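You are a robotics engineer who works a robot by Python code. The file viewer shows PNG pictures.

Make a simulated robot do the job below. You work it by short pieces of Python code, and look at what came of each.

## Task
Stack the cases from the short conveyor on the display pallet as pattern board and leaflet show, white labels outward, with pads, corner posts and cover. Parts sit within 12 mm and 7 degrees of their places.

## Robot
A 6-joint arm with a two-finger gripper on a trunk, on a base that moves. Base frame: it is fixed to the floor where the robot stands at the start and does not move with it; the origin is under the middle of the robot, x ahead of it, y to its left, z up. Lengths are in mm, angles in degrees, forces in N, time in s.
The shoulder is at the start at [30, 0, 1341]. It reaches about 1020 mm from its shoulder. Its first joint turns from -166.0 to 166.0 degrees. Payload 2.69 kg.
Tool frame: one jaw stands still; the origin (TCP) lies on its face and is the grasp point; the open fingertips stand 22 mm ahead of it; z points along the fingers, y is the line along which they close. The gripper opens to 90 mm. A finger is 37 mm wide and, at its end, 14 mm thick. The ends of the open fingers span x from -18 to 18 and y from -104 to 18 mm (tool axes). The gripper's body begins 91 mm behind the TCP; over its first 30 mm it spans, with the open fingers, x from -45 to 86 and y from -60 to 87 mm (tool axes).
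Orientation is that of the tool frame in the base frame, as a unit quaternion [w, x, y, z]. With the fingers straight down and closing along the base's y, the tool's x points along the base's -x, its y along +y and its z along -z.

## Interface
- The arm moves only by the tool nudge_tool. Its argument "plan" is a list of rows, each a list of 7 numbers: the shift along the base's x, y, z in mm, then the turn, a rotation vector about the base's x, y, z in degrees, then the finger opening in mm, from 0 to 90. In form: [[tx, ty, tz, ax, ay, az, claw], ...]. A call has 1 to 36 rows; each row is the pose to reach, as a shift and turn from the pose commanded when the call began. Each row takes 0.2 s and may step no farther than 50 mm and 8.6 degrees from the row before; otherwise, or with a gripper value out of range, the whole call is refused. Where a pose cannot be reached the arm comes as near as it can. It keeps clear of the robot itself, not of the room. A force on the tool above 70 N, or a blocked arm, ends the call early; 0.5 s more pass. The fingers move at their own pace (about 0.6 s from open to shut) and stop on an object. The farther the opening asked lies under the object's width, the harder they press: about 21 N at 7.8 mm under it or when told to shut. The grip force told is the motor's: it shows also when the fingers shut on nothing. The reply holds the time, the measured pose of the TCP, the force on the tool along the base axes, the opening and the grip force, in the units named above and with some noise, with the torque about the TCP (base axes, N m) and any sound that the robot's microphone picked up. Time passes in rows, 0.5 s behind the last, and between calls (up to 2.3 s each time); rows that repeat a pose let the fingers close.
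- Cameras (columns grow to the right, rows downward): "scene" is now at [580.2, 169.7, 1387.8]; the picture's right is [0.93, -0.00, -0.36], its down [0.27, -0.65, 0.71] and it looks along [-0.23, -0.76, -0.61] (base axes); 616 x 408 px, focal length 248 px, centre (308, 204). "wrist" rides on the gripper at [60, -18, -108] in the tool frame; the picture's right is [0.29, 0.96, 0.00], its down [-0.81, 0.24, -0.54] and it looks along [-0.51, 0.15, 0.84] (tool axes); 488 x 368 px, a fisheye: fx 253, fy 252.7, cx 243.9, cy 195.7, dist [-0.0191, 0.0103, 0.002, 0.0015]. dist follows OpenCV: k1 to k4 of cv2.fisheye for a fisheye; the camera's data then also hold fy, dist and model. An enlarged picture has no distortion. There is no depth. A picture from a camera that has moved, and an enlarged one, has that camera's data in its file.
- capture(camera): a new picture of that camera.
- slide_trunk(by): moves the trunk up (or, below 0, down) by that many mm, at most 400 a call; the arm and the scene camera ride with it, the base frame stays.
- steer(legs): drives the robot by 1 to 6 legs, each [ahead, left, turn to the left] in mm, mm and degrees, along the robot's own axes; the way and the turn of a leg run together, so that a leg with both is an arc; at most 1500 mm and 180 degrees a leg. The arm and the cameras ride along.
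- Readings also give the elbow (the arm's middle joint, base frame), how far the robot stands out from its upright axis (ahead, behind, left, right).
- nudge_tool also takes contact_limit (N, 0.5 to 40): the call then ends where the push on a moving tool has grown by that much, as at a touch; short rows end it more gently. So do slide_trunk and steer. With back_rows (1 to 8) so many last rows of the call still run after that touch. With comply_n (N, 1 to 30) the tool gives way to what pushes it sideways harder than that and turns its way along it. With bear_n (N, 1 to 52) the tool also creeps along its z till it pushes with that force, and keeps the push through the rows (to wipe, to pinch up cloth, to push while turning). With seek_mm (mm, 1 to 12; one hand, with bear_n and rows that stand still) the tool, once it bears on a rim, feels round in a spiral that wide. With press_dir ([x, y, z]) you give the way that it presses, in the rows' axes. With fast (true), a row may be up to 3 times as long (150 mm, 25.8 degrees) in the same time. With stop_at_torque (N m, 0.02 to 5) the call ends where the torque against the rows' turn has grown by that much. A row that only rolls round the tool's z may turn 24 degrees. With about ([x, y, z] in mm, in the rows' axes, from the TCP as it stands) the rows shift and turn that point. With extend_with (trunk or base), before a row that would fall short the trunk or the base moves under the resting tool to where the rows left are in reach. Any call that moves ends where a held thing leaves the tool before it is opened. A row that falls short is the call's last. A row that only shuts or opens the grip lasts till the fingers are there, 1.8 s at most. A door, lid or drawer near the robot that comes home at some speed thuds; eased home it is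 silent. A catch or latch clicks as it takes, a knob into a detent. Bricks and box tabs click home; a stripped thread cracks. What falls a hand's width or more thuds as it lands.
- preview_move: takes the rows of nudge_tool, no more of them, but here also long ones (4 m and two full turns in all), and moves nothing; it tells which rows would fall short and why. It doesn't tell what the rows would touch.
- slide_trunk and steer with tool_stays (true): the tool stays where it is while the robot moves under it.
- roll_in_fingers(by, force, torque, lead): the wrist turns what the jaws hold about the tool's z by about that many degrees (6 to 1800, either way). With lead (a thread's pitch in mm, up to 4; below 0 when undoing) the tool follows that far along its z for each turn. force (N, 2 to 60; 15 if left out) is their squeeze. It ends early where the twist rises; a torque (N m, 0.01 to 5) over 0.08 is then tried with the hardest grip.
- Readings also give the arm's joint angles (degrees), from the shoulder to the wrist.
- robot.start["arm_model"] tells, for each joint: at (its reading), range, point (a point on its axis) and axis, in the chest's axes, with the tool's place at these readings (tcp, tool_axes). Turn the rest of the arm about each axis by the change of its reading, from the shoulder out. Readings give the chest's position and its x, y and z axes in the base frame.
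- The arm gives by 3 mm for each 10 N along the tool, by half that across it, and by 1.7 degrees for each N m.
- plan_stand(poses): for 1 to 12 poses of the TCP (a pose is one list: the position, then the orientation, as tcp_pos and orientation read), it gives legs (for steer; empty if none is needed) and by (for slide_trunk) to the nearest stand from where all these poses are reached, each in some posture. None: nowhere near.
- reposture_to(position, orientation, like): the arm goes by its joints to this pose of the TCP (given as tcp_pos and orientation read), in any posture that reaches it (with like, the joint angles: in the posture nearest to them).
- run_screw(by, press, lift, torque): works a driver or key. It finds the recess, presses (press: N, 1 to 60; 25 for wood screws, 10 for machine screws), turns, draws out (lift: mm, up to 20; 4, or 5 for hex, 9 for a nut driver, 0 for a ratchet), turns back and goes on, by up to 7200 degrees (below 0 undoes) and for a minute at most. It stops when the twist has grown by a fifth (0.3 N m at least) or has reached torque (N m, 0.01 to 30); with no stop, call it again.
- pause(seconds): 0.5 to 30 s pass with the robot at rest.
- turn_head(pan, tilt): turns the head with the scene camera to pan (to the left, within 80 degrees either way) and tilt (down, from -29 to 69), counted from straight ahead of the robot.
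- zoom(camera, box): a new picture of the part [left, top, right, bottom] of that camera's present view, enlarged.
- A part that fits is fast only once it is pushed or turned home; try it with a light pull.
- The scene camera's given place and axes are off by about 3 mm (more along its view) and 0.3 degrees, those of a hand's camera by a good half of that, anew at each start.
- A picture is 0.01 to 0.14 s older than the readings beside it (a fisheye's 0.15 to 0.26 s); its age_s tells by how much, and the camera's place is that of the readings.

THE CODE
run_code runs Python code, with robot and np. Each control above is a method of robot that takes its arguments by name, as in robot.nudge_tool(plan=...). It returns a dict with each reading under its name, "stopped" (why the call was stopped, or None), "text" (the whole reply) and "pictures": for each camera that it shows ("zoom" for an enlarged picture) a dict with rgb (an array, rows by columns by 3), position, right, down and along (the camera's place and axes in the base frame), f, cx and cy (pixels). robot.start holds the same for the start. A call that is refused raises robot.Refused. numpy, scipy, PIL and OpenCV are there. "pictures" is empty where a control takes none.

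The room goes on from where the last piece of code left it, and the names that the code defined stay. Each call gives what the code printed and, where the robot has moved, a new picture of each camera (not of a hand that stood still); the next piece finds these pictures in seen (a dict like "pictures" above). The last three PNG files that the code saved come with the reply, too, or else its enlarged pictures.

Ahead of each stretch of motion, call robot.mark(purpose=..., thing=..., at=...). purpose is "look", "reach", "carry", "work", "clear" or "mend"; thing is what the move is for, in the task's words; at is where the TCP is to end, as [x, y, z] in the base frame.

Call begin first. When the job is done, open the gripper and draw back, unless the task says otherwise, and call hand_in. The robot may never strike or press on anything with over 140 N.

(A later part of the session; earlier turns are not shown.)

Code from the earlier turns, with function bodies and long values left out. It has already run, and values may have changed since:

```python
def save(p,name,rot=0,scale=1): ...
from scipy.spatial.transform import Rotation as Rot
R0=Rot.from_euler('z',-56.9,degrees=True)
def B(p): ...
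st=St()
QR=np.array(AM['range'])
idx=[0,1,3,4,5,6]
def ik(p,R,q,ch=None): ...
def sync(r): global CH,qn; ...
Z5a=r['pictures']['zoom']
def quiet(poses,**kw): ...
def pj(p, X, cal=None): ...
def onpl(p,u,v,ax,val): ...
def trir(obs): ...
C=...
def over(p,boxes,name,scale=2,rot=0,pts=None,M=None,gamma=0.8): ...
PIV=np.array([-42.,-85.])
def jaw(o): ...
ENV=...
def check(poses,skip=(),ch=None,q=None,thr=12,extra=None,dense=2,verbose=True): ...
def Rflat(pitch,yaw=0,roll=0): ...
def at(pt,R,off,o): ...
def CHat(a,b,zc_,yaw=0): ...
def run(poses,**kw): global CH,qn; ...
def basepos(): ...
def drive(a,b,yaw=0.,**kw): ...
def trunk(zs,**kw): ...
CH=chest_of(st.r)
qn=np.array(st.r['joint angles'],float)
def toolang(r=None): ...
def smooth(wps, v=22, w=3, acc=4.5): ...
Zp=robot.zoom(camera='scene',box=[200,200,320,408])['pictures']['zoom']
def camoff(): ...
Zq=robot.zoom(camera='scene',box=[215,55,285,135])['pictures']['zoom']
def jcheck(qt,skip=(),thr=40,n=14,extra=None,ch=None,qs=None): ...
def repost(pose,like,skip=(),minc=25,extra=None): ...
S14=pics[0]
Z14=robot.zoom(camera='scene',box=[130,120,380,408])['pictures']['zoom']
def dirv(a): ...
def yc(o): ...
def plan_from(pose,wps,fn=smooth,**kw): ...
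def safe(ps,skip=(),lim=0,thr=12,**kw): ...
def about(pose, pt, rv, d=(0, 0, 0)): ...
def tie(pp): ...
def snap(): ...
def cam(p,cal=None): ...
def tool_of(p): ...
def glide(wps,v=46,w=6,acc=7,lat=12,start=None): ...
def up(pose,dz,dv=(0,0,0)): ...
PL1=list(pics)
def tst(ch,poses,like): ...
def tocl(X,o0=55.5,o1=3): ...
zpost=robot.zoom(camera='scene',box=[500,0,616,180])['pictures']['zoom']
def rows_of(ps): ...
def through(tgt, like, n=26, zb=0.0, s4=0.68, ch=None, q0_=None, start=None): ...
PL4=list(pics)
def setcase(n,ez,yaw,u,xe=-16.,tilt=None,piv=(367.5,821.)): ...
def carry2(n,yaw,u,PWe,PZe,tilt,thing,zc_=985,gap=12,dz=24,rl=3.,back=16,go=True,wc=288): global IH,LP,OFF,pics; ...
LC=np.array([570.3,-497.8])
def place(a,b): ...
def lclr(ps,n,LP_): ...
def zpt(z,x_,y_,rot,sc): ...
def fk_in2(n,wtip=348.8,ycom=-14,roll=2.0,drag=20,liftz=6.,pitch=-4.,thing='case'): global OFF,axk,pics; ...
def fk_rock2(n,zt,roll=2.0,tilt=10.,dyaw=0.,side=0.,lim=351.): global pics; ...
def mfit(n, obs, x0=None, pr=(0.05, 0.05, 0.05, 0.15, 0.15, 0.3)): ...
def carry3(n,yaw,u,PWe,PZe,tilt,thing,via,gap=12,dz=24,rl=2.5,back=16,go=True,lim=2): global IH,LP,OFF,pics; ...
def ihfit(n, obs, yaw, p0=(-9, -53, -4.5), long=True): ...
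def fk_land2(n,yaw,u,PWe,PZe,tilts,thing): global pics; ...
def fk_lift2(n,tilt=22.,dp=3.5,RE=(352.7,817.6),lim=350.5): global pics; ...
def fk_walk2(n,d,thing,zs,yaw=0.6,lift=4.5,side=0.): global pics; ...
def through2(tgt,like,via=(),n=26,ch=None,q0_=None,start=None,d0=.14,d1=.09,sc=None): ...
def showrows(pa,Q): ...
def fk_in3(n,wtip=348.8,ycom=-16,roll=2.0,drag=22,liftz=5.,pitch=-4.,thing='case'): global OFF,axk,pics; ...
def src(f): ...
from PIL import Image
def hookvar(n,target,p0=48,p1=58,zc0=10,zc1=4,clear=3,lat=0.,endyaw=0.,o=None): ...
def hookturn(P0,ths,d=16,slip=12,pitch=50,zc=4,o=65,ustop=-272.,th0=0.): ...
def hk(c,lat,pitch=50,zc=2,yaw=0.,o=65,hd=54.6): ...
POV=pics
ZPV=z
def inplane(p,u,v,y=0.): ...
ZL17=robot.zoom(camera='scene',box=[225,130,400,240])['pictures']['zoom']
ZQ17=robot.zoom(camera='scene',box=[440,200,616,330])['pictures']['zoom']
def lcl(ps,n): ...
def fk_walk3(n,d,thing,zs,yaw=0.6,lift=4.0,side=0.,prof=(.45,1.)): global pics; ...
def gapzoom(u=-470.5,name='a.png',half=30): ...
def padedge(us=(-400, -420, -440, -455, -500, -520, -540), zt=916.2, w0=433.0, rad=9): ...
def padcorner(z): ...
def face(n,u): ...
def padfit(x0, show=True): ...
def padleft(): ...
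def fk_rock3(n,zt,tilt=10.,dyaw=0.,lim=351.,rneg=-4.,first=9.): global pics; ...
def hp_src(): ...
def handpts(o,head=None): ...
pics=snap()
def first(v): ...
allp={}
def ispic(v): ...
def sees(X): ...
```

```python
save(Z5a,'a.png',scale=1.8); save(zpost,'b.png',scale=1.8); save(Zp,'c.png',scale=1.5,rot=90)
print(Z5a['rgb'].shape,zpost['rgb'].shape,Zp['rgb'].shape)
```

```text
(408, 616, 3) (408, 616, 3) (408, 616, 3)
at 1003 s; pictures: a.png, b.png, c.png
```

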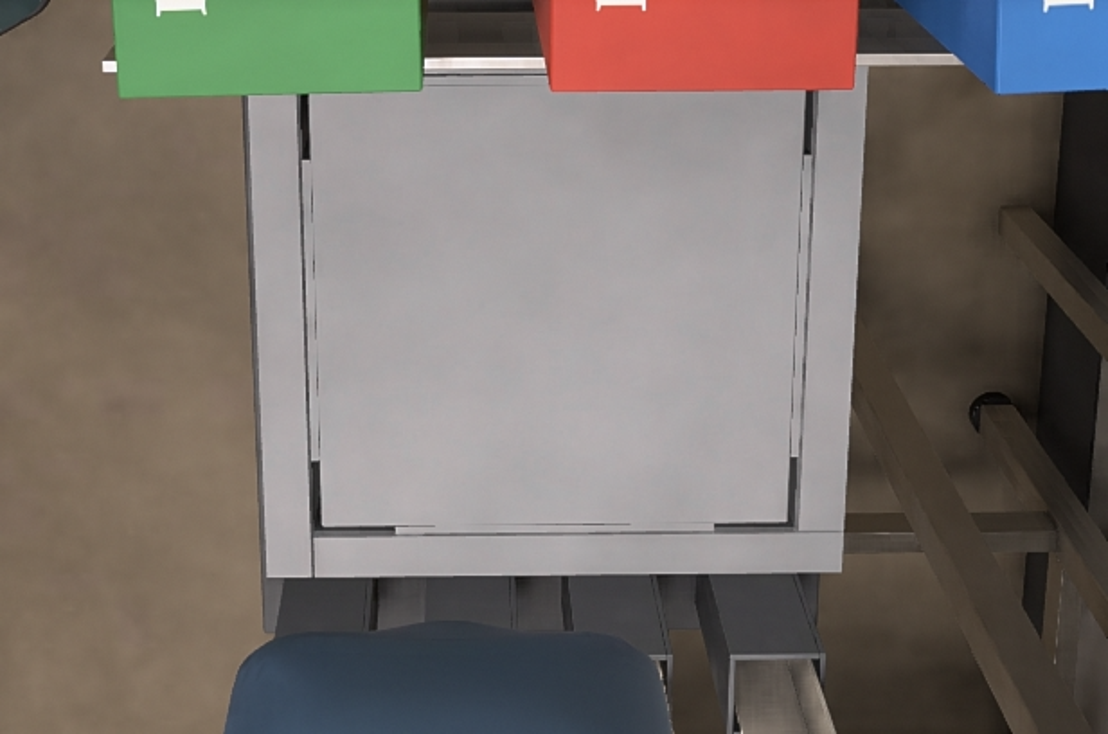

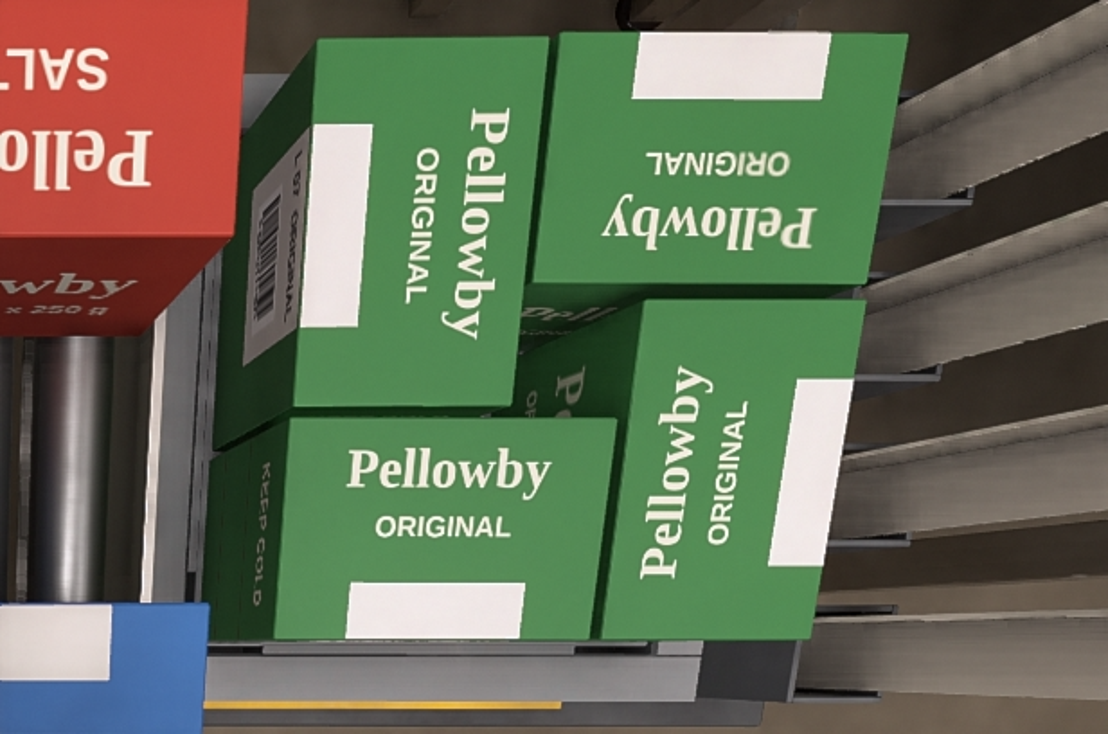

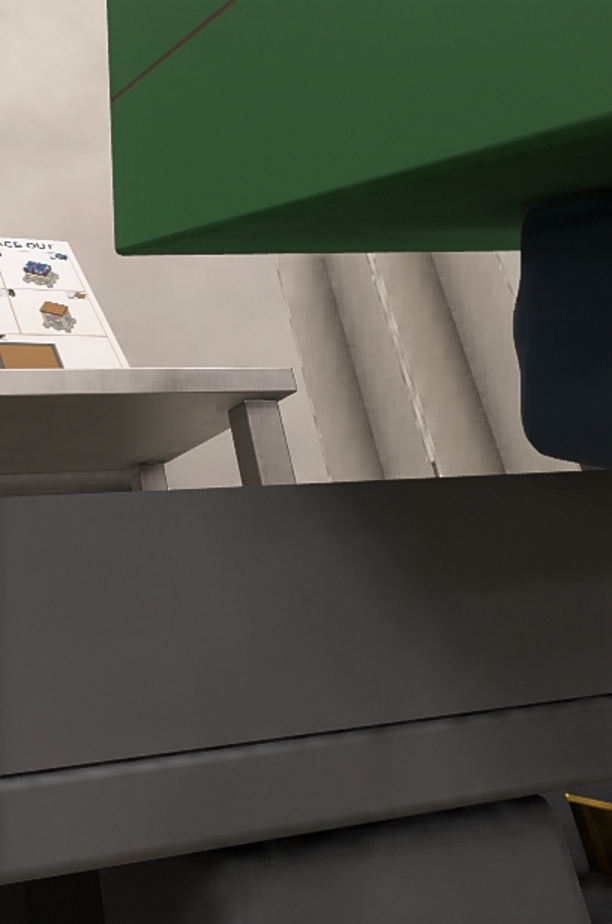

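```python
s15=lambda x,y:((x+.5)/1.5-.5,(y+.5)/1.5-.5)
for nm,a,b in [('4A',(186,117),(545,392)),('4C',(311,118),(537,418)),('4B',(410,153),(485,412)),('3A',(402,210),(433,372)),('3C',(565,210),(428,402)),('3B',(738,273),(375,395)),('2A',(797,380),(319,355))]:
    print(nm,trir([(ZQ17,*s15(*a)),(ZPV,*s15(*b))]))
for nm,b in [('1B',(143,357)),('1C',(198,364)),('1A',(198,336)),('2B',(262,377)),('2C',(315,383))]: print(nm,onpl(ZPV,*s15(*b),2,995))
s18=lambda x,y:((x+.5)/1.8-.5,(y+.5)/1.8-.5)
for nm,b in [('FR outer',(313,531)),('FR inner',(321,525)),('FR end w',(396,527)),('FR end w2',(396,534)),('FR end u',(312,461)),('FR end u2',(320,461)),('BR outer',(798,530)),('BR inner',(789,521)),('BR e',(714,520)),('BR e2',(714,528)),('BRu',(790,457)),('BRu2',(798,457))]: print(nm,onpl(Z5a,*s18(*b),2,676))
save(Z14,'a.png',scale=1.8,rot=90); save(Zq,'b.png',scale=1.5,rot=90); save(PL4[1],'c.png',scale=2,rot=180)
```

```text
4A (array([ 740.1, -749.4,  942.3]), [array([ 2.3, -2.7]), array([ 0.4, -1.5])])
4C (array([ 742.9, -795.6,  941. ]), [array([ 1.7, -1.9]), array([ 0.3, -1. ])])
4B (array([ 695.3, -794.3,  943.3]), [array([ 3.4, -3.6]), array([ 0.6, -1.8])])
3A (array([ 640.6, -749. ,  942.9]), [array([ 2.3, -2.5]), array([ 0.4, -1.1])])
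3C (array([ 643.7, -796.5,  942.4]), [array([ 3.2, -3.1]), array([ 0.6, -1.4])])
3B (array([ 597.3, -795.4,  944. ]), [array([ 5.7, -5. ]), array([ 0.9, -1.9])])
2A (array([ 544.4, -750.5,  943.9]), [array([ 5.7, -4.9]), array([ 0.7, -1.6])])
1B [ 426.1 -710.1  995. ]
1C [ 466.  -706.9  995. ]
1A [ 465.4 -670.2  995. ]
2B [ 513.6 -709.8  995. ]
2C [ 553.4 -705.7  995. ]
FR outer [ 424.1 -653.1  676. ]
FR inner [ 429.2 -648.9  676. ]
FR end w [ 475.8 -650.4  676. ]
FR end w2 [ 475.8 -655.4  676. ]
FR end u [ 424.5 -604.   676. ]
FR end u2 [ 429.4 -604.   676. ]
BR outer [ 726.7 -653.4  676. ]
BR inner [ 720.8 -647.   676. ]
BR e [ 674.  -646.1  676. ]
BR e2 [ 674.2 -651.8  676. ]
BRu [ 719.2 -602.1  676. ]
BRu2 [ 724.1 -602.1  676. ]
at 1003 s; pictures: a.png, b.png, c.png
```

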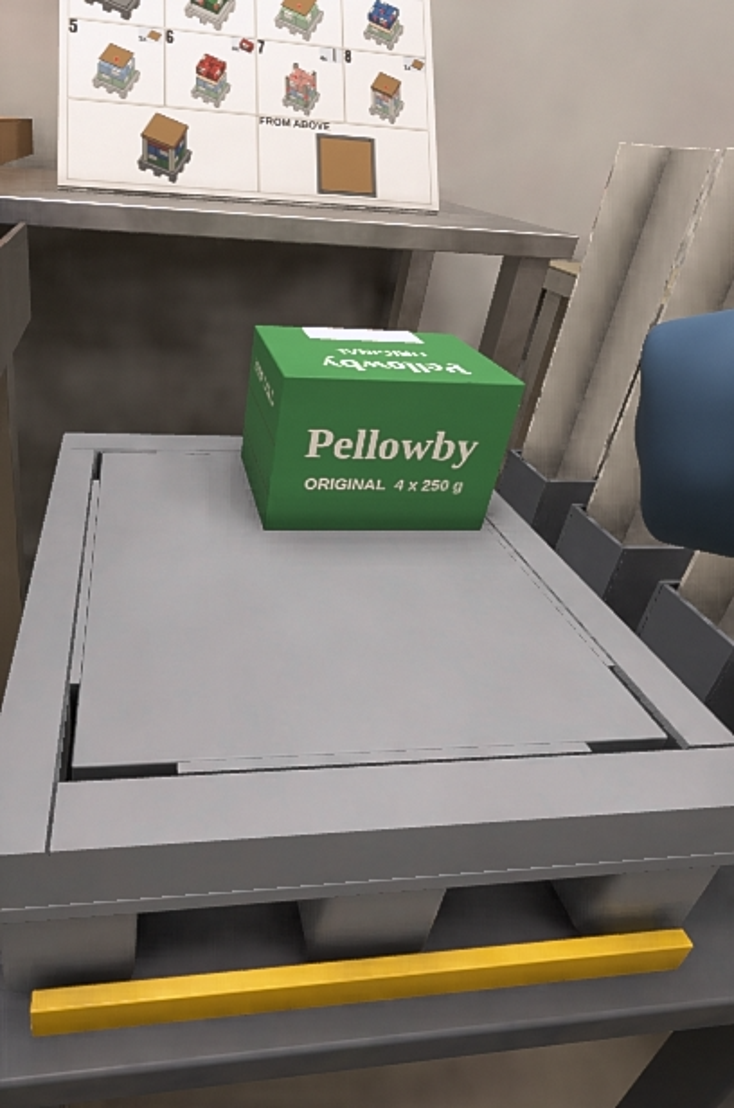

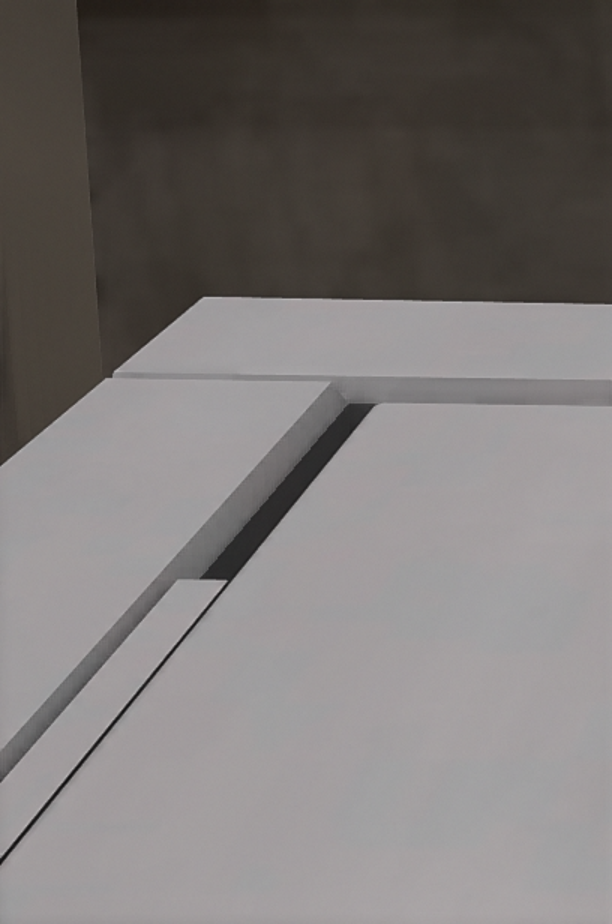

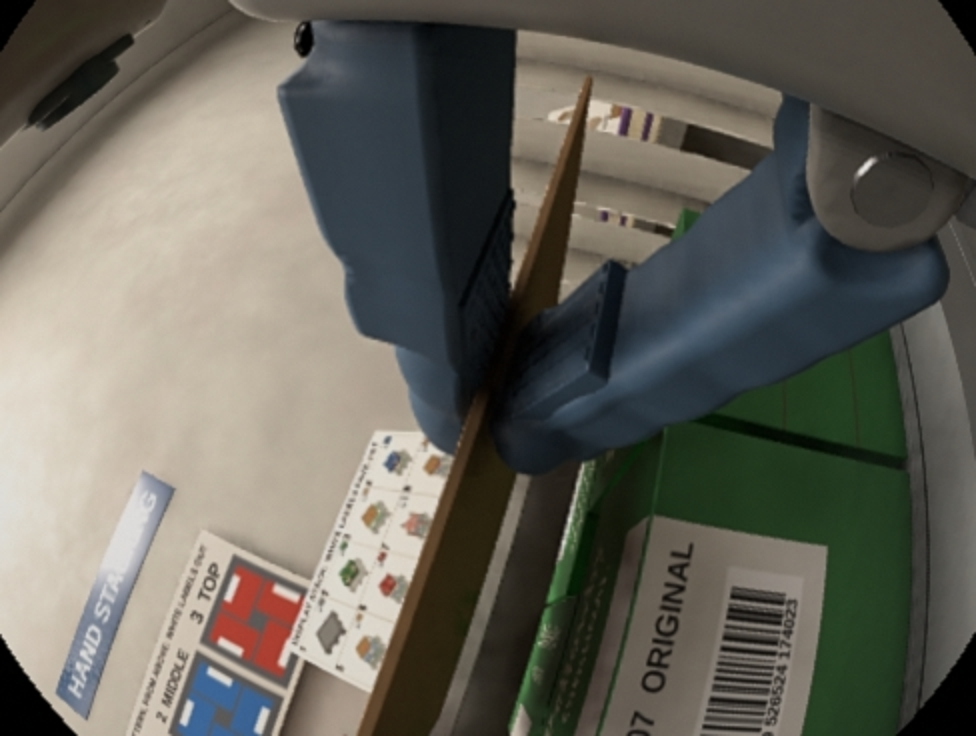

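```python
print(QR.T, idx, qn, CH)
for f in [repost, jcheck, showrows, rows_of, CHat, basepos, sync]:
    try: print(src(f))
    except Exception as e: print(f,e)
import inspect; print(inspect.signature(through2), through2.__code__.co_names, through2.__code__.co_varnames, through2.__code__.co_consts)
print('scene cam axes in tool', tool_of(pics[1])[1].T@cam(pics[0])[1])
```

```text
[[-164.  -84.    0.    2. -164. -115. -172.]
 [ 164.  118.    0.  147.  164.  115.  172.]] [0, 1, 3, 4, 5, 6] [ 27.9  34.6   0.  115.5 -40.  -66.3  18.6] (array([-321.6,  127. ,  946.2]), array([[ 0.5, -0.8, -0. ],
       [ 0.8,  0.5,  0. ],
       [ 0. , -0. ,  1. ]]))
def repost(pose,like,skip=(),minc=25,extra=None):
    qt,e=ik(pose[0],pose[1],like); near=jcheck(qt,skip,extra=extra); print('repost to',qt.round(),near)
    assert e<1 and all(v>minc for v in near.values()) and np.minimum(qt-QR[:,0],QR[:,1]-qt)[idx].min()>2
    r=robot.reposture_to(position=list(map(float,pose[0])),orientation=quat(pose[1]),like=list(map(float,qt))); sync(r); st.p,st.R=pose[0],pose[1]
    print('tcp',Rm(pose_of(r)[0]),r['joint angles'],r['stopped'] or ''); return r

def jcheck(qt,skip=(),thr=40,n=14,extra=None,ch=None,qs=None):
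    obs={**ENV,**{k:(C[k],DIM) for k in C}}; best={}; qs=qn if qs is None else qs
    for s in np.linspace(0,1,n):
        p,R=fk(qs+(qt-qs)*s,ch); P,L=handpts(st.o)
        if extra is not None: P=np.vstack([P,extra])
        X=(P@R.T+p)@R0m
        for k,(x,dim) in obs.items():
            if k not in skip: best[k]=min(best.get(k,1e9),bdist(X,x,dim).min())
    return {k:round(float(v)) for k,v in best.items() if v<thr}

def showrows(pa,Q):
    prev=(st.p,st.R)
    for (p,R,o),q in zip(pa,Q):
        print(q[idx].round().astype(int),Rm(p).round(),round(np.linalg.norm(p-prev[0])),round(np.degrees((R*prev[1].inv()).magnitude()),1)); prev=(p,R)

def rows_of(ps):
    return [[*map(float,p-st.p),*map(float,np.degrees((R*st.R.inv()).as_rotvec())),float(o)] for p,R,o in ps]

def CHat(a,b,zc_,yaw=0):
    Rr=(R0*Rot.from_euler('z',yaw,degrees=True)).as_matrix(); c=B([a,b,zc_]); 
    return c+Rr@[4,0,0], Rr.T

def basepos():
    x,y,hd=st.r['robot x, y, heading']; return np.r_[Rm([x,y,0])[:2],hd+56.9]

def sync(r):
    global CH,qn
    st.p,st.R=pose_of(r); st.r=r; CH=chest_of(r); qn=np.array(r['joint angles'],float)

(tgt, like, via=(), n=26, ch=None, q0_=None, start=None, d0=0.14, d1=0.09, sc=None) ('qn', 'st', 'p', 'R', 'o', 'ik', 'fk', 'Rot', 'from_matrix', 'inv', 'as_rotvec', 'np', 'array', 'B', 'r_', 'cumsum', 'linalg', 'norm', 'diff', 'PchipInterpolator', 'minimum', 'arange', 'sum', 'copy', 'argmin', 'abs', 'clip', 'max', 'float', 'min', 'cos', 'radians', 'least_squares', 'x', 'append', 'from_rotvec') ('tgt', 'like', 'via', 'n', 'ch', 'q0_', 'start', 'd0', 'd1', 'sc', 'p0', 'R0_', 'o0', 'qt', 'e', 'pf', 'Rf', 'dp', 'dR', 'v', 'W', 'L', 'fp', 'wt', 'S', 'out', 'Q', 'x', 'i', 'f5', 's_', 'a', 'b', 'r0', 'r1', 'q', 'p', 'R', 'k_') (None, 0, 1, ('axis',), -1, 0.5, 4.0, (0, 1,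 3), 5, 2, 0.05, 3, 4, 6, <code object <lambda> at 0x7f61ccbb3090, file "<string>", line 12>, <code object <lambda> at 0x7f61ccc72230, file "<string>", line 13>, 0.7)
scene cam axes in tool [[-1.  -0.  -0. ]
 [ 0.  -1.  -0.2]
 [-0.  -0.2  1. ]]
at 1003 s; pictures: none, as the robot has not moved
```

```python
def Rdown(ya,tilt=(0,0,0)):
    # fingers down, the tool's y (fixed-finger side) pointing along room angle ya
    y=dirv(ya); z=np.array([0,0,-1.]); return R0*Rot.from_rotvec(np.radians(tilt))*Rot.from_matrix(np.c_[np.cross(y,z),y,z])
def PP(w,u,z,ya): return (B([w,u,z]),Rdown(ya),20)
for bw,bu,cz in [(70,-560,1300),(60,-540,1250),(40,-560,1350)]:
    ch=CHat(bw,bu,cz); print(bw,bu,cz)
    for ya in (-90,0,90,180):
        print(' ',ya,tst(ch,{'h1':PP(420,-796,935,ya),'h4':PP(720,-796,935,ya),'BR':PP(712,-640,1060,ya),'BL':PP(712,-355,1060,ya),'FL':PP(428,-355,1060,ya),'FR':PP(428,-640,1060,ya)},[[0,20,0,70,0,80,j] for j in (-120,0,120)]))
```

```text
70 -560 1300
  -90 h1:[36, 48, 127, -2, 5, 145] h4:[21, 66, 73, 0, 41, 159] BR:[7, 49, 88, 0, 44, 173] BL:[-19, 52, 81, 0, 48, -161] FL:[-32, 29, 132, 0, 19, -148] FR:[14, 25, 141, 0, 14, 167]
  0 h1:[36, 48, 127, -2, 5, 55] h4:[21, 66, 73, 0, 41, 69] BR:[7, 49, 88, 0, 44, 83] BL:[-19, 52, 81, 0, 48, 109] FL:[-32, 29, 133, 0, 19, 122] FR:[14, 25, 141, 0, 14, 77]
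  90 h1:[36, 48, 127, -2, 5, -35] h4:[21, 66, 73, 0, 41, -21] BR:[7, 49, 88, 0, 44, -7] BL:[-19, 52, 81, 0, 48, 19] FL:[-32, 29, 133, 0, 19, 32] FR:[14, 25, 141, 0, 14, -13]
  180 h1:[36, 48, 127, -2, 5, -125] h4:[21, 66, 73, 0, 41, -111] BR:[7, 49, 88, 0, 44, -97] BL:[-19, 52, 81, 0, 48, -71] FL:[-32, 29, 133, 0, 19, -58] FR:[14, 25, 141, 0, 14, -103]
60 -540 1250
  -90 h1:[38, 41, 126, -1, 13, 143] h4:[22, 63, 70, 0, 47, 158] BR:[9, 46, 84, 0, 50, 171] BL:[-17, 48, 79, 0, 53, -163] FL:[-29, 21, 132, 0, 27, -151] FR:[16, 18, 138, 0, 24, 164]
  0 h1:[38, 41, 126, -1, 13, 53] h4:[22, 63, 70, 0, 47, 68] BR:[9, 46, 84, 0, 50, 81] BL:[-17, 48, 79, 0, 53, 107] FL:[-29, 21, 132, 0, 27, 119] FR:[16, 18, 138, 0, 24, 74]
  90 h1:[38, 41, 126, -1, 13, -37] h4:[22, 63, 70, 0, 47, -22] BR:[9, 46, 84, 0, 50, -9] BL:[-17, 48, 79, 0, 53, 17] FL:[-29, 21, 132, 0, 27, 29] FR:[16, 18, 138, 0, 24, -16]
  180 h1:[38, 41, 126, -1, 13, -127] h4:[22, 63, 70, 0, 47, -112] BR:[9, 46, 84, 0, 50, -99] BL:[-17, 48, 79, 0, 53, -73] FL:[-29, 21, 132, 0, 27, -61] FR:[16, 18, 138, 0, 24, -106]
40 -560 1350
  -90 h1:[34, 56, 120, -2, 4, 148] h4:[20, 76, 60, 0, 44, 160] BR:[7, 57, 80, 0, 44, 173] BL:[-18, 60, 72, 0, 48, -162] FL:[-30, 38, 128, 0, 15, -150] FR:[12, 35, 135, 0, 10, 168]
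  0 h1:[34, 56, 120, -2, 4, 58] h4:[20, 76, 60, 0, 44, 70] BR:[7, 57, 80, 0, 44, 83] BL:[-18, 60, 72, 0, 48, 108] FL:[-30, 38, 128, 0, 15, 120] FR:[12, 35, 135, 0, 10, 78]
  90 h1:[34, 56, 120, -2, 4, -32] h4:[20, 76, 60, 0, 44, -20] BR:[7, 57, 80, 0, 44, -7] BL:[-18, 60, 72, 0, 48, 18] FL:[-30, 38, 128, 0, 15, 30] FR:[12, 35, 135, 0, 10, -12]
  180 h1:[34, 56, 120, -2, 4, -122] h4:[20, 76, 60, 0, 44, -110] BR:[7, 57, 80, 0, 44, -97] BL:[-18, 60, 72, 0, 48, -72] FL:[-30, 38, 128, 0, 15, -60] FR:[12, 35, 135, 0, 10, -102]
at 1003 s; pictures: none, as the robot has not moved
```

```python
print(trir([(Z14,*zpt(Z14,692,947,90,1.8)),(zpost,*s18(561,708))]))
print('rim top',onpl(Z14,*zpt(Z14,300,833,90,1.8),0,392.5),'rim bot',onpl(Z14,*zpt(Z14,300,886,90,1.8),0,392.5),onpl(Z14,*zpt(Z14,300,898,90,1.8),0,392.5))
print('holder4 top far-left',trir([(Z14,*zpt(Z14,511,451,90,1.8)),(Z5a,*s18(822,655))]),'near-left',trir([(Z14,*zpt(Z14,546,482,90,1.8)),(Z5a,*s18(731,656))]))
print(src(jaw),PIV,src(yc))
print([(o,(PIV+jaw(o)*107.3).round(1)) for o in (0,3,10,20,30,45,60)])
print(sees(np.array([420,-770,560.]))[:10])
save(S14,'a.png',scale=2,rot=90); save(PL1[0],'b.png',scale=2,rot=90)
im=Image.fromarray(ZL17['rgb']).crop((290,145,580,260)).resize((1450,575),Image.BICUBIC); im.save('c.png')
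```

```text
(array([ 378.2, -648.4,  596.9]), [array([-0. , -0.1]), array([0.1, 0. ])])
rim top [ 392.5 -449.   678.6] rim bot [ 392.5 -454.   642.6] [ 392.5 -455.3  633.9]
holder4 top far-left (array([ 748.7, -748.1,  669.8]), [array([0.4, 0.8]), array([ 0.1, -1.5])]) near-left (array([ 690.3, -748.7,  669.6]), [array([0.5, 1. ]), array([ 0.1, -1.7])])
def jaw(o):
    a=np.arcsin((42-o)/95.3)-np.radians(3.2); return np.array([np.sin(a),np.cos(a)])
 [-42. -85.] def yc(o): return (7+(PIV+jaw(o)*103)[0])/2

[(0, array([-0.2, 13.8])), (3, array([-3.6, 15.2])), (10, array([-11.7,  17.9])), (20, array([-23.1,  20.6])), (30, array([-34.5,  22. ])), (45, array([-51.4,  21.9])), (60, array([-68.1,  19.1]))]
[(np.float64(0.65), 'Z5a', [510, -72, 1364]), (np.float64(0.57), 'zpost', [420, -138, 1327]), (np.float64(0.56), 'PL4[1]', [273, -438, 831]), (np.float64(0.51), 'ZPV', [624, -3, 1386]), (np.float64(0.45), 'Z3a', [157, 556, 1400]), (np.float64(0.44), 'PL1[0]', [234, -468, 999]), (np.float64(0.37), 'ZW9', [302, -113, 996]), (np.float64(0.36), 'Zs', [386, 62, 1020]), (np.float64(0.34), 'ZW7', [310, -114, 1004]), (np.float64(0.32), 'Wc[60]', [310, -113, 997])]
at 1003 s; pictures: a.png, b.png, c.png
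```

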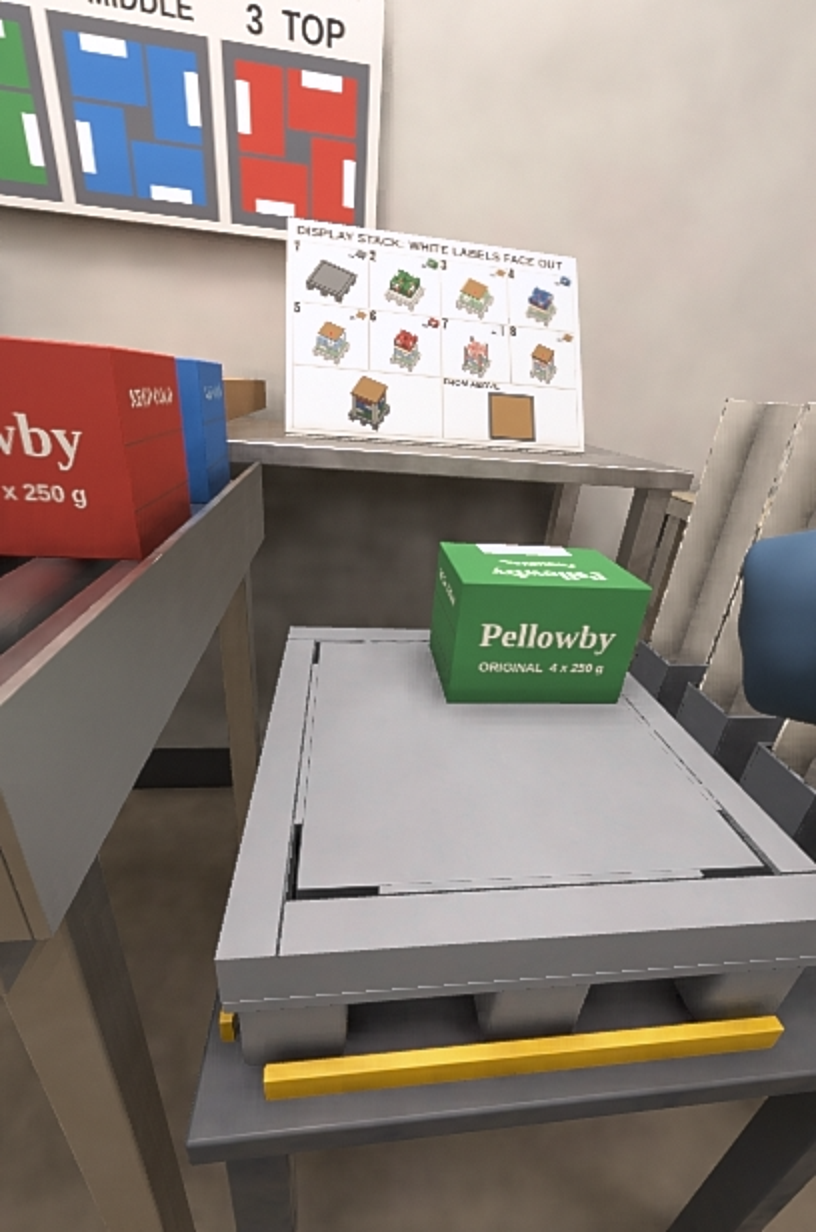

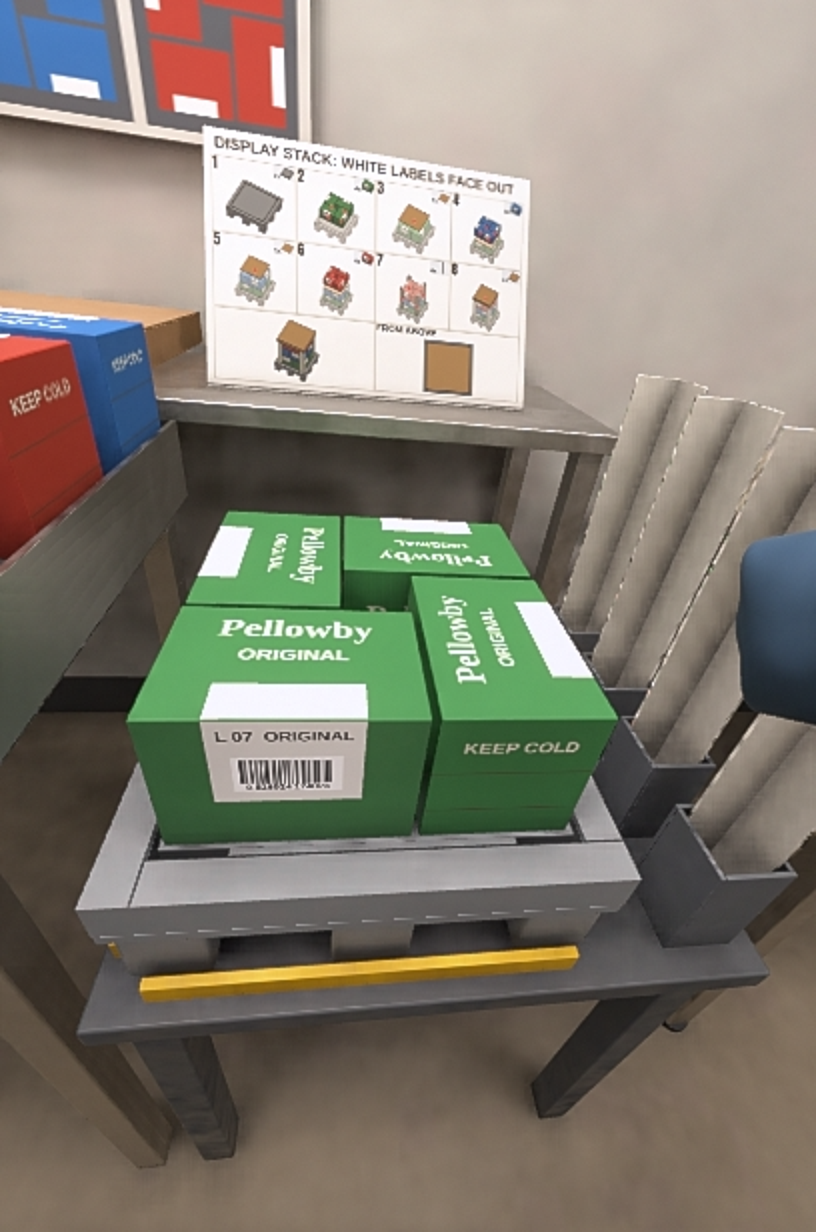

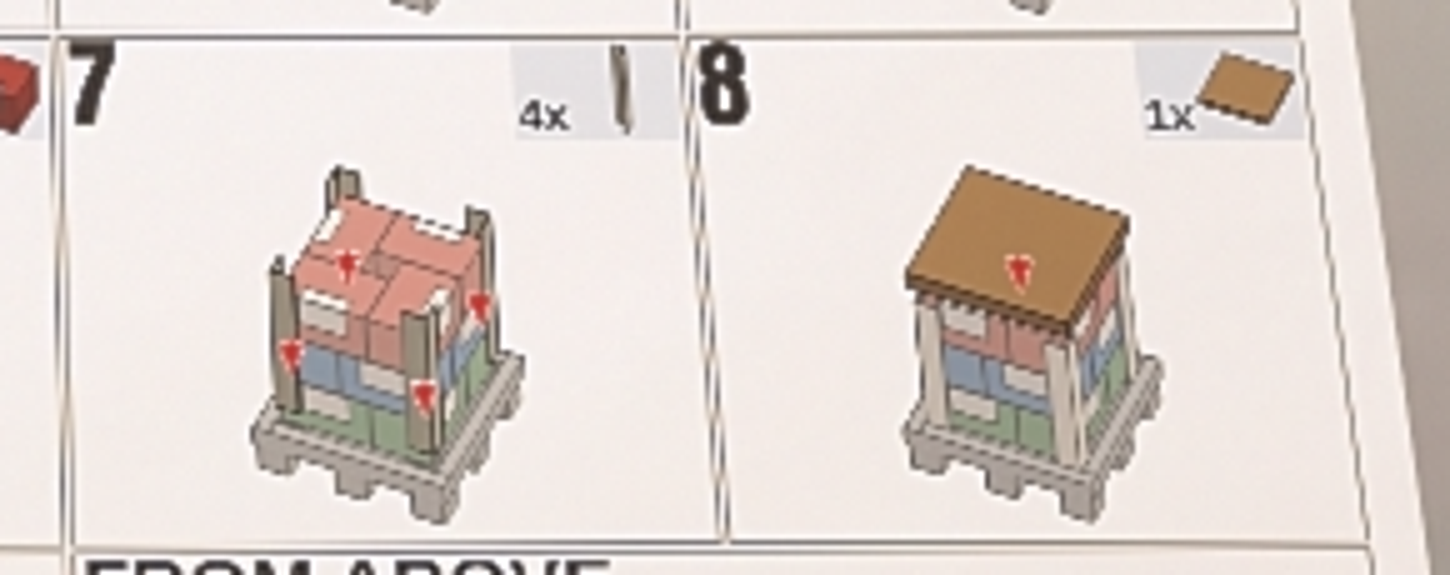

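```python
P_=PL1[0]; z2=lambda x,y:zpt(P_,x,y,90,2)
for nm,xy in [('h1 top near-left',(727,876)),('h1 top near-right',(796,872)),('h1 top far-left',(676,806))]: print(nm,onpl(P_,*z2(*xy),2,669.5))
for nm,xy in [('h1 bot near-left',(668,946)),('h1 bot near-right',(740,937))]: print(nm,onpl(P_,*z2(*xy),0,391),onpl(P_,*z2(*xy),1,-749 if 'left' in nm else -807))
print('bar top',onpl(P_,*z2(578,957),0,378),'bar bottom',onpl(P_,*z2(575,968),0,378))
print('table front',onpl(P_,*z2(768,975),2,584),onpl(P_,*z2(80,1032),2,584))
print('post4 top',trir([(P_,*z2(637,376)),(ZQ17,*s15(186,117)),(Z14,*zpt(Z14,620,144,90,1.8)),(ZPV,*s15(545,392))]))
print('post3 top',trir([(P_,*z2(698,396)),(ZQ17,*s15(402,210)),(ZPV,*s15(433,372))]))
P0,L0=handpts(3)
for lab in np.unique(L0):
    X=P0[L0==lab]; print(lab,X.min(0),X.max(0))
X=P0[L0=='fix']; print([(z,X[np.abs(X[:,2]-z)<4][:,1].max().round(1)) for z in np.unique(X[:,2].round())][:30])
```

```text
h1 top near-left [ 395.9 -751.3  669.5]
h1 top near-right [ 396.3 -808.1  669.5]
h1 top far-left [ 453.  -745.   669.5]
h1 bot near-left [ 391.  -745.1  570.7] [ 393.2 -749.   564.7]
h1 bot near-right [ 391.  -807.   578.4] [ 391.  -807.   578.5]
bar top [ 378.  -652.8  597.9] bar bottom [ 378.  -656.6  578.1]
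table front [ 361.9 -807.2  584. ] [ 361.5 -315.5  584. ]
post4 top (array([ 739.2, -749.6,  943.7]), [array([-0.1, -0.4]), array([ 4. , -4.6]), array([-1.3, -1.4]), array([-0.4, -0.5])])
post3 top (array([ 640.3, -750.3,  943.5]), [array([-0.9, -1.7]), array([ 6.3, -3.5]), array([-0.1, -0.1])])
body [ -45.  -60. -280.] [ 45.  50. -91.]
cam [  86.  -45. -125.] [ 86.  10. -91.]
fix [-18.   0. -90.] [18. 28. 24.]
head [ -45.    74.5 -181.7] [ 45.  123.  -59.8]
mov [-18.  -60.7 -92.2] [18.   2.  16.3]
[(np.float64(-90.0), np.float64(28.0)), (np.float64(-70.0), np.float64(26.0)), (np.float64(-50.0), np.float64(25.0)), (np.float64(-30.0), np.float64(24.0)), (np.float64(-15.0), np.float64(18.0)), (np.float64(0.0), np.float64(18.0)), (np.float64(10.0), np.float64(16.0)), (np.float64(24.0), np.float64(10.0))]
at 1003 s; pictures: none, as the robot has not moved
```

```python
for X in ([-100,-750,0],[100,-800,0],[250,-750,0]): print(X,sees(np.array(X,float))[:8])
circ=[[70+275*np.cos(a),-540+275*np.sin(a),0] for a in np.linspace(0,2*np.pi,24)]
over(POV[1],[],'a.png',scale=2,pts=circ); over(pics[1],[],'b.png',scale=2,pts=circ,rot=180); over(robot.start['pictures']['scene'],[],'c.png',scale=2,pts=circ)
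```

```text
[-100, -750, 0] [(np.float64(0.25), 'Zs', [386, 62, 1020]), (np.float64(0.18), 'Wx', [386, 63, 1020]), (np.float64(0.18), 'Sx', [501, 10, 981]), (np.float64(0.16), 'PL2[1]', [305, -82, 1367]), (np.float64(0.16), 'PL2[0]', [419, -138, 1326]), (np.float64(0.16), 'PB6[1]', [738, 95, 985]), (np.float64(0.16), 'PB6[0]', [851, 31, 953]), (np.float64(0.16), 'PB15[1]', [333, -131, 1371])]
[100, -800, 0] [(np.float64(0.44), 'Z5a', [510, -72, 1364]), (np.float64(0.25), 'Zs', [386, 62, 1020]), (np.float64(0.19), 'Wx', [386, 63, 1020]), (np.float64(0.19), 'Sx', [501, 10, 981]), (np.float64(0.19), 'S10', [186, -80, 1046]), (np.float64(0.19), 'PB11[0]', [429, -89, 1005]), (np.float64(0.17), 'PB6[1]', [738, 95, 985]), (np.float64(0.17), 'PB6[0]', [851, 31, 953])]
[250, -750, 0] [(np.float64(0.45), 'Z5a', [510, -72, 1364]), (np.float64(0.37), 'Z10', [186, -80, 1046]), (np.float64(0.26), 'Zs', [386, 62, 1020]), (np.float64(0.25), 'ZW9', [302, -113, 996]), (np.float64(0.2), 'Sx', [501, 10, 981]), (np.float64(0.2), 'S10', [186, -80, 1046]), (np.float64(0.2), 'PB11[0]', [429, -89, 1005]), (np.float64(0.19), 'Wx', [386, 63, 1020])]
at 1003 s; pictures: a.png, b.png, c.png
```

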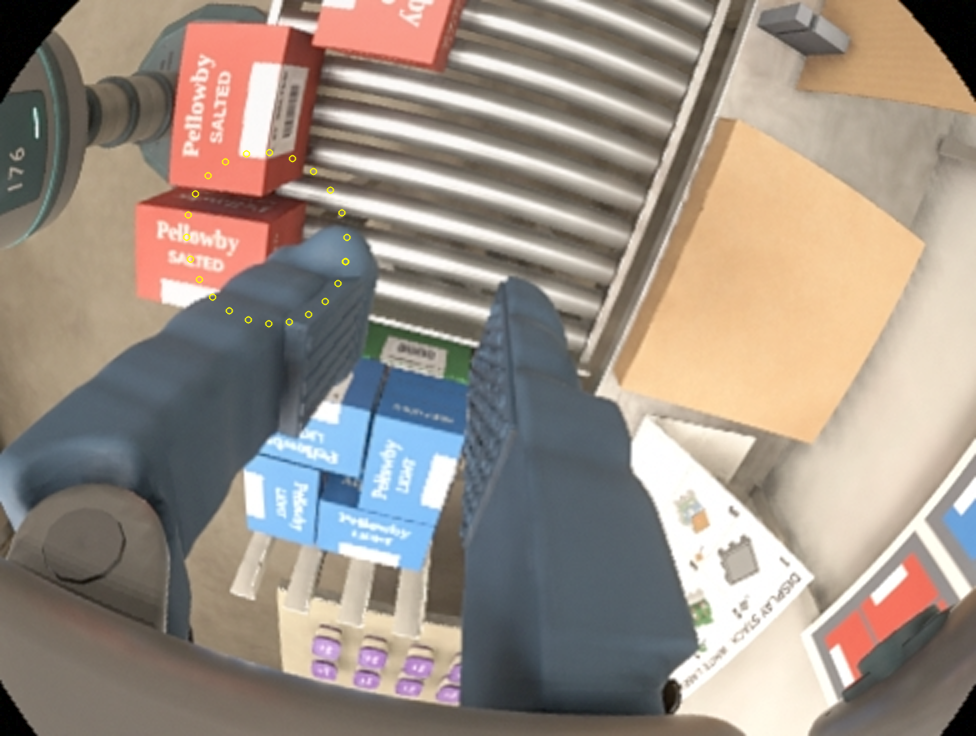

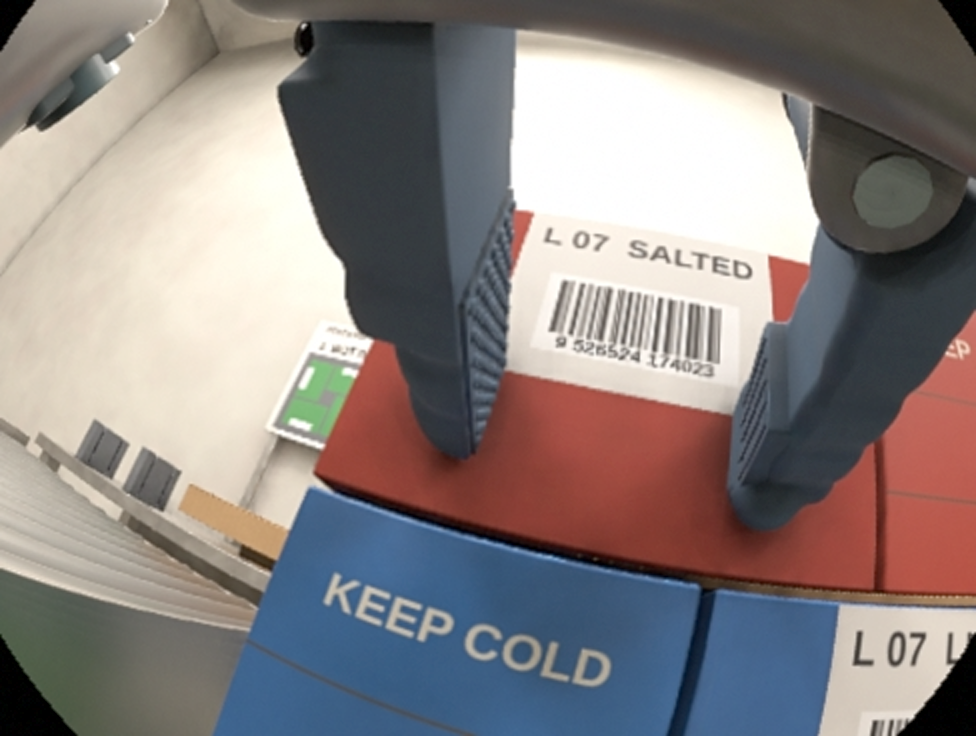

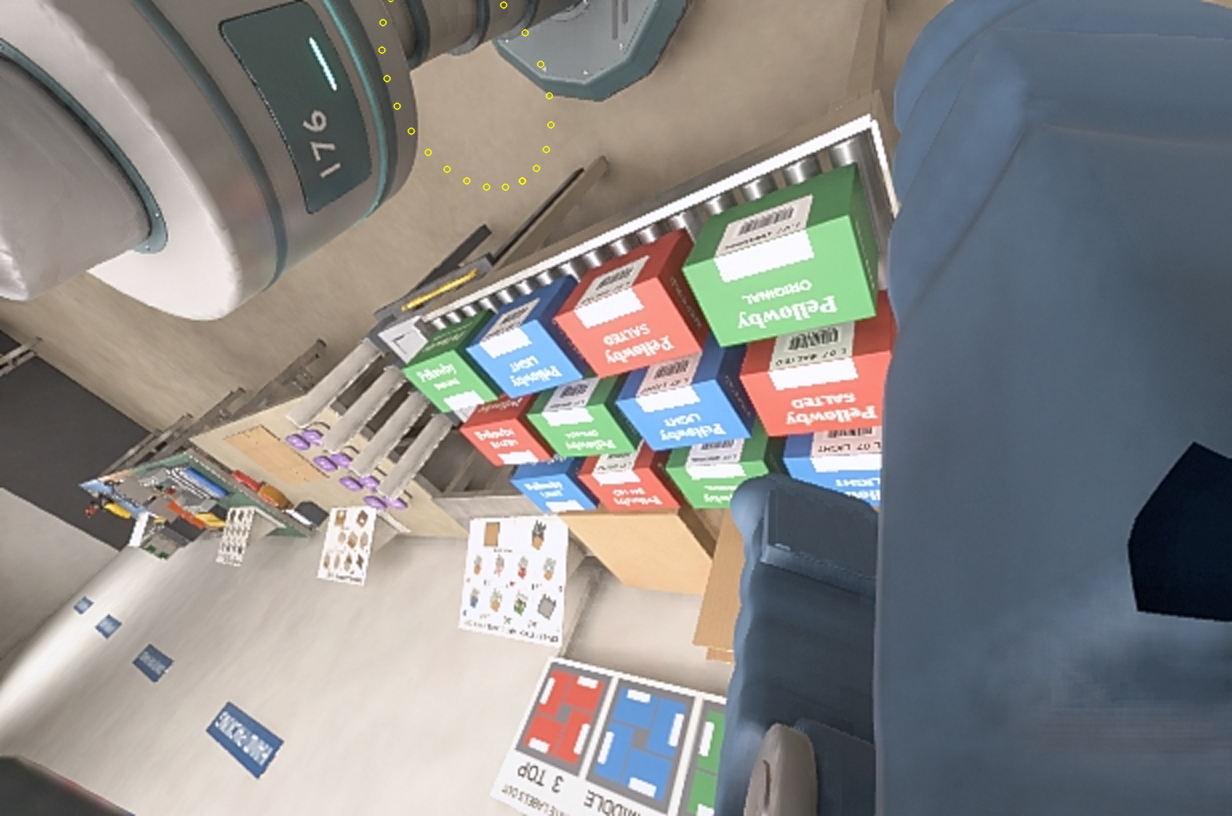

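```python
PLEN=363.; TH={'BR':0,'BL':90,'FL':180,'FR':270}
HOLD={1:(444.5,-796.5),2:(544,-796.5),3:(643.5,-796),4:(743,-796)}
def Rz(a): return Rot.from_euler('z',a,degrees=True)
def slotc(k,h=146.6): return np.r_[np.array(LC[:2])+Rz(TH[k]+0.6).apply([h,-h,0])[:2],676.]
def postR(k,lean): return Rz(TH[k]+0.6)*Rot.from_euler('x',lean,degrees=True)
HinP=Rot.from_matrix(np.array([[-1,0,0],[0,1,0],[0,0,-1.]]).T)
def handfor(foot,Rp,o=0,t=(-26,3,PLEN-5),Rh=HinP): return (B(np.array(foot,float)+Rp.apply(t)),R0*Rp*Rh,o)
print({k:slotc(k) for k in TH}, postR('BR',2.5).apply([0,0,1]))
for bw,bu,cz in [(50,-540,1200),(50,-500,1150),(40,-520,1230)]:
    ch=CHat(bw,bu,cz); ps={f'h{i}':handfor([*HOLD[i],580],Rz(0)) for i in (1,4)}; ps['h4up']=handfor([*HOLD[4],730],Rz(0))
    for k in TH: ps[k]=handfor(slotc(k)+[0,0,20],postR(k,2.5))
    print(bw,bu,cz,tst(ch,ps,[[0,20,0,70,0,80,j] for j in (-120,0,120)]))
for n in C:
    x=C[n]; cs=np.array([[a*54.5,b*82.25,0] for a in(-1,1) for b in(-1,1)]); X=Rz(-.6).apply(Rz(x[3]).apply(cs)+np.r_[x[:2]-LC[:2],0])[:,:2]; j=np.abs(X).sum(1).argmax(); print(n,X[j],end=' | ')
```

```text
{'BR': array([ 718.4, -642.9,  676. ]), 'BL': array([ 715.4, -349.7,  676. ]), 'FL': array([ 422.2, -352.7,  676. ]), 'FR': array([ 425.2, -645.9,  676. ])} [ 0. -0.  1.]
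50 -540 1200 h1:[37, 34, 126, 0, 20, -36] h4:[22, 59, 70, 0, 52, -22] h4up:[22, 48, 66, 0, 66, -22] BR:[12, 42, 84, 3, 55, -14] BL:[-14, 49, 70, 1, 64, -77] FL:[-30, 20, 124, -3, 37, -148] FR:[14, 10, 140, 1, 28, 75]
50 -500 1150 h1:[41, 29, 122, 0, 29, -41] h4:[25, 57, 65, 0, 58, -25] h4up:[25, 49, 57, 0, 74, -25] BR:[15, 40, 80, 3, 62, -17] BL:[-11, 45, 70, 0, 68, -80] FL:[-25, 12, 125, -3, 44, -153] FR:[20, 5, 135, 1, 38, 68]
40 -520 1230 h1:[38, 40, 122, 0, 18, -38] h4:[23, 64, 64, 0, 52, -23] h4up:[23, 53, 62, 0, 65, -23] BR:[13, 46, 82, 3, 53, -15] BL:[-12, 52, 69, 1, 61, -79] FL:[-27, 23, 126, -4, 33, -150] FR:[17, 16, 138, 2, 24, 71]
G1 [-138.8  138.9] | R1 [140.  137.2] | B1 [ 138.2 -140.7] | G2 [ 140.8 -135.1] | R4 [-140.4  138.5] | B2 [-137.4 -140.5] | G3 [139.3 138. ] | R2 [ 138.5 -142.1] | B4 [-139.7  137.7] | G4 [-139.4 -140. ] | R3 [-139.1 -137.7] | B3 [140.8 135.6] |
at 1003 s; pictures: none, as the robot has not moved
```

```python
ENV.pop('posts')
for i in HOLD: ENV[f'post{i}']=(np.array([HOLD[i][0]-24,HOLD[i][1]+24,761.5,0,0,0]),np.array([48,48,363.]))
ENV['holders']=(np.array([572,-777,625.,0,0,0]),np.array([360,60,90.]))
ENV['table']=(np.array([571,-560,565.,0,0,0]),np.array([420,495,32.]))
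ENV['tubs']=(np.array([800,-1250,800.,0,0,0]),np.array([680,700,220.]))
cur=(st.p,st.R,st.o); w1=up(cur,6,[-45,0,0]); w1=(w1[0],w1[1],30)
pa=smooth([w1],v=18,acc=6); c_=check(pa,thr=5)
robot.mark(purpose='clear',thing='red case',at=list(map(float,pa[-1][0]))); r=quiet(pa)
bp=basepos(); STD=np.array([50,-540.])
goal=np.array([418,-785,1060.])
robot.mark(purpose='reach',thing='corner post',at=list(map(float,B(goal))))
r=trunk(1170)
pre=(B(goal-np.r_[STD-bp[:2],0]),Rdown(90),30)
r=repost(pre,[37,20,0,126,0,33,-36],minc=30)
r=drive(*STD)
pics=snap(); save(pics[0],'a.png',scale=2); save(pics[1],'b.png',scale=2); print(toolang() if 0 else '', tool_of(pics[1]))
```

```text
rows 6 ikerr 0.0 jmargin 25 minJ5 66 maxdq 2 qend [ 30.  31.   0. 122. -42. -69.  18.] near {'R4': (-3.9, 'mov', 0)}
tcp [ 364.1 -406.9  956.2] cmd [ 364.1 -406.   957.5] F [0.1 0.4 0.6] T [-11. -17.  10.] o 29.9 g 0.1 
chest z 1169.1 tcp [ 364.2 -406.7 1180.1] F [-0.5 -0.   0.9] 
repost to [ 35.  14.   0. 124.  -0.  41. -36.] {}
tcp [  83.  -445.6 1058.8] [35.0, 14.0, 0.0, 124.6, -0.1, 41.1, -35.8] 
base [  51.9 -537.8   -1.1] tcp [ 424.1 -783.7 1059.3] F [ 0.3  1.  -0.3] 
 (array([ 424. , -783.7, 1060.5]), array([[-1., -0.,  0.],
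       [-0.,  1., -0.],
       [-0., -0., -1.]]))
at 1014 s; pictures: scene, wrist, a.png, b.png
```

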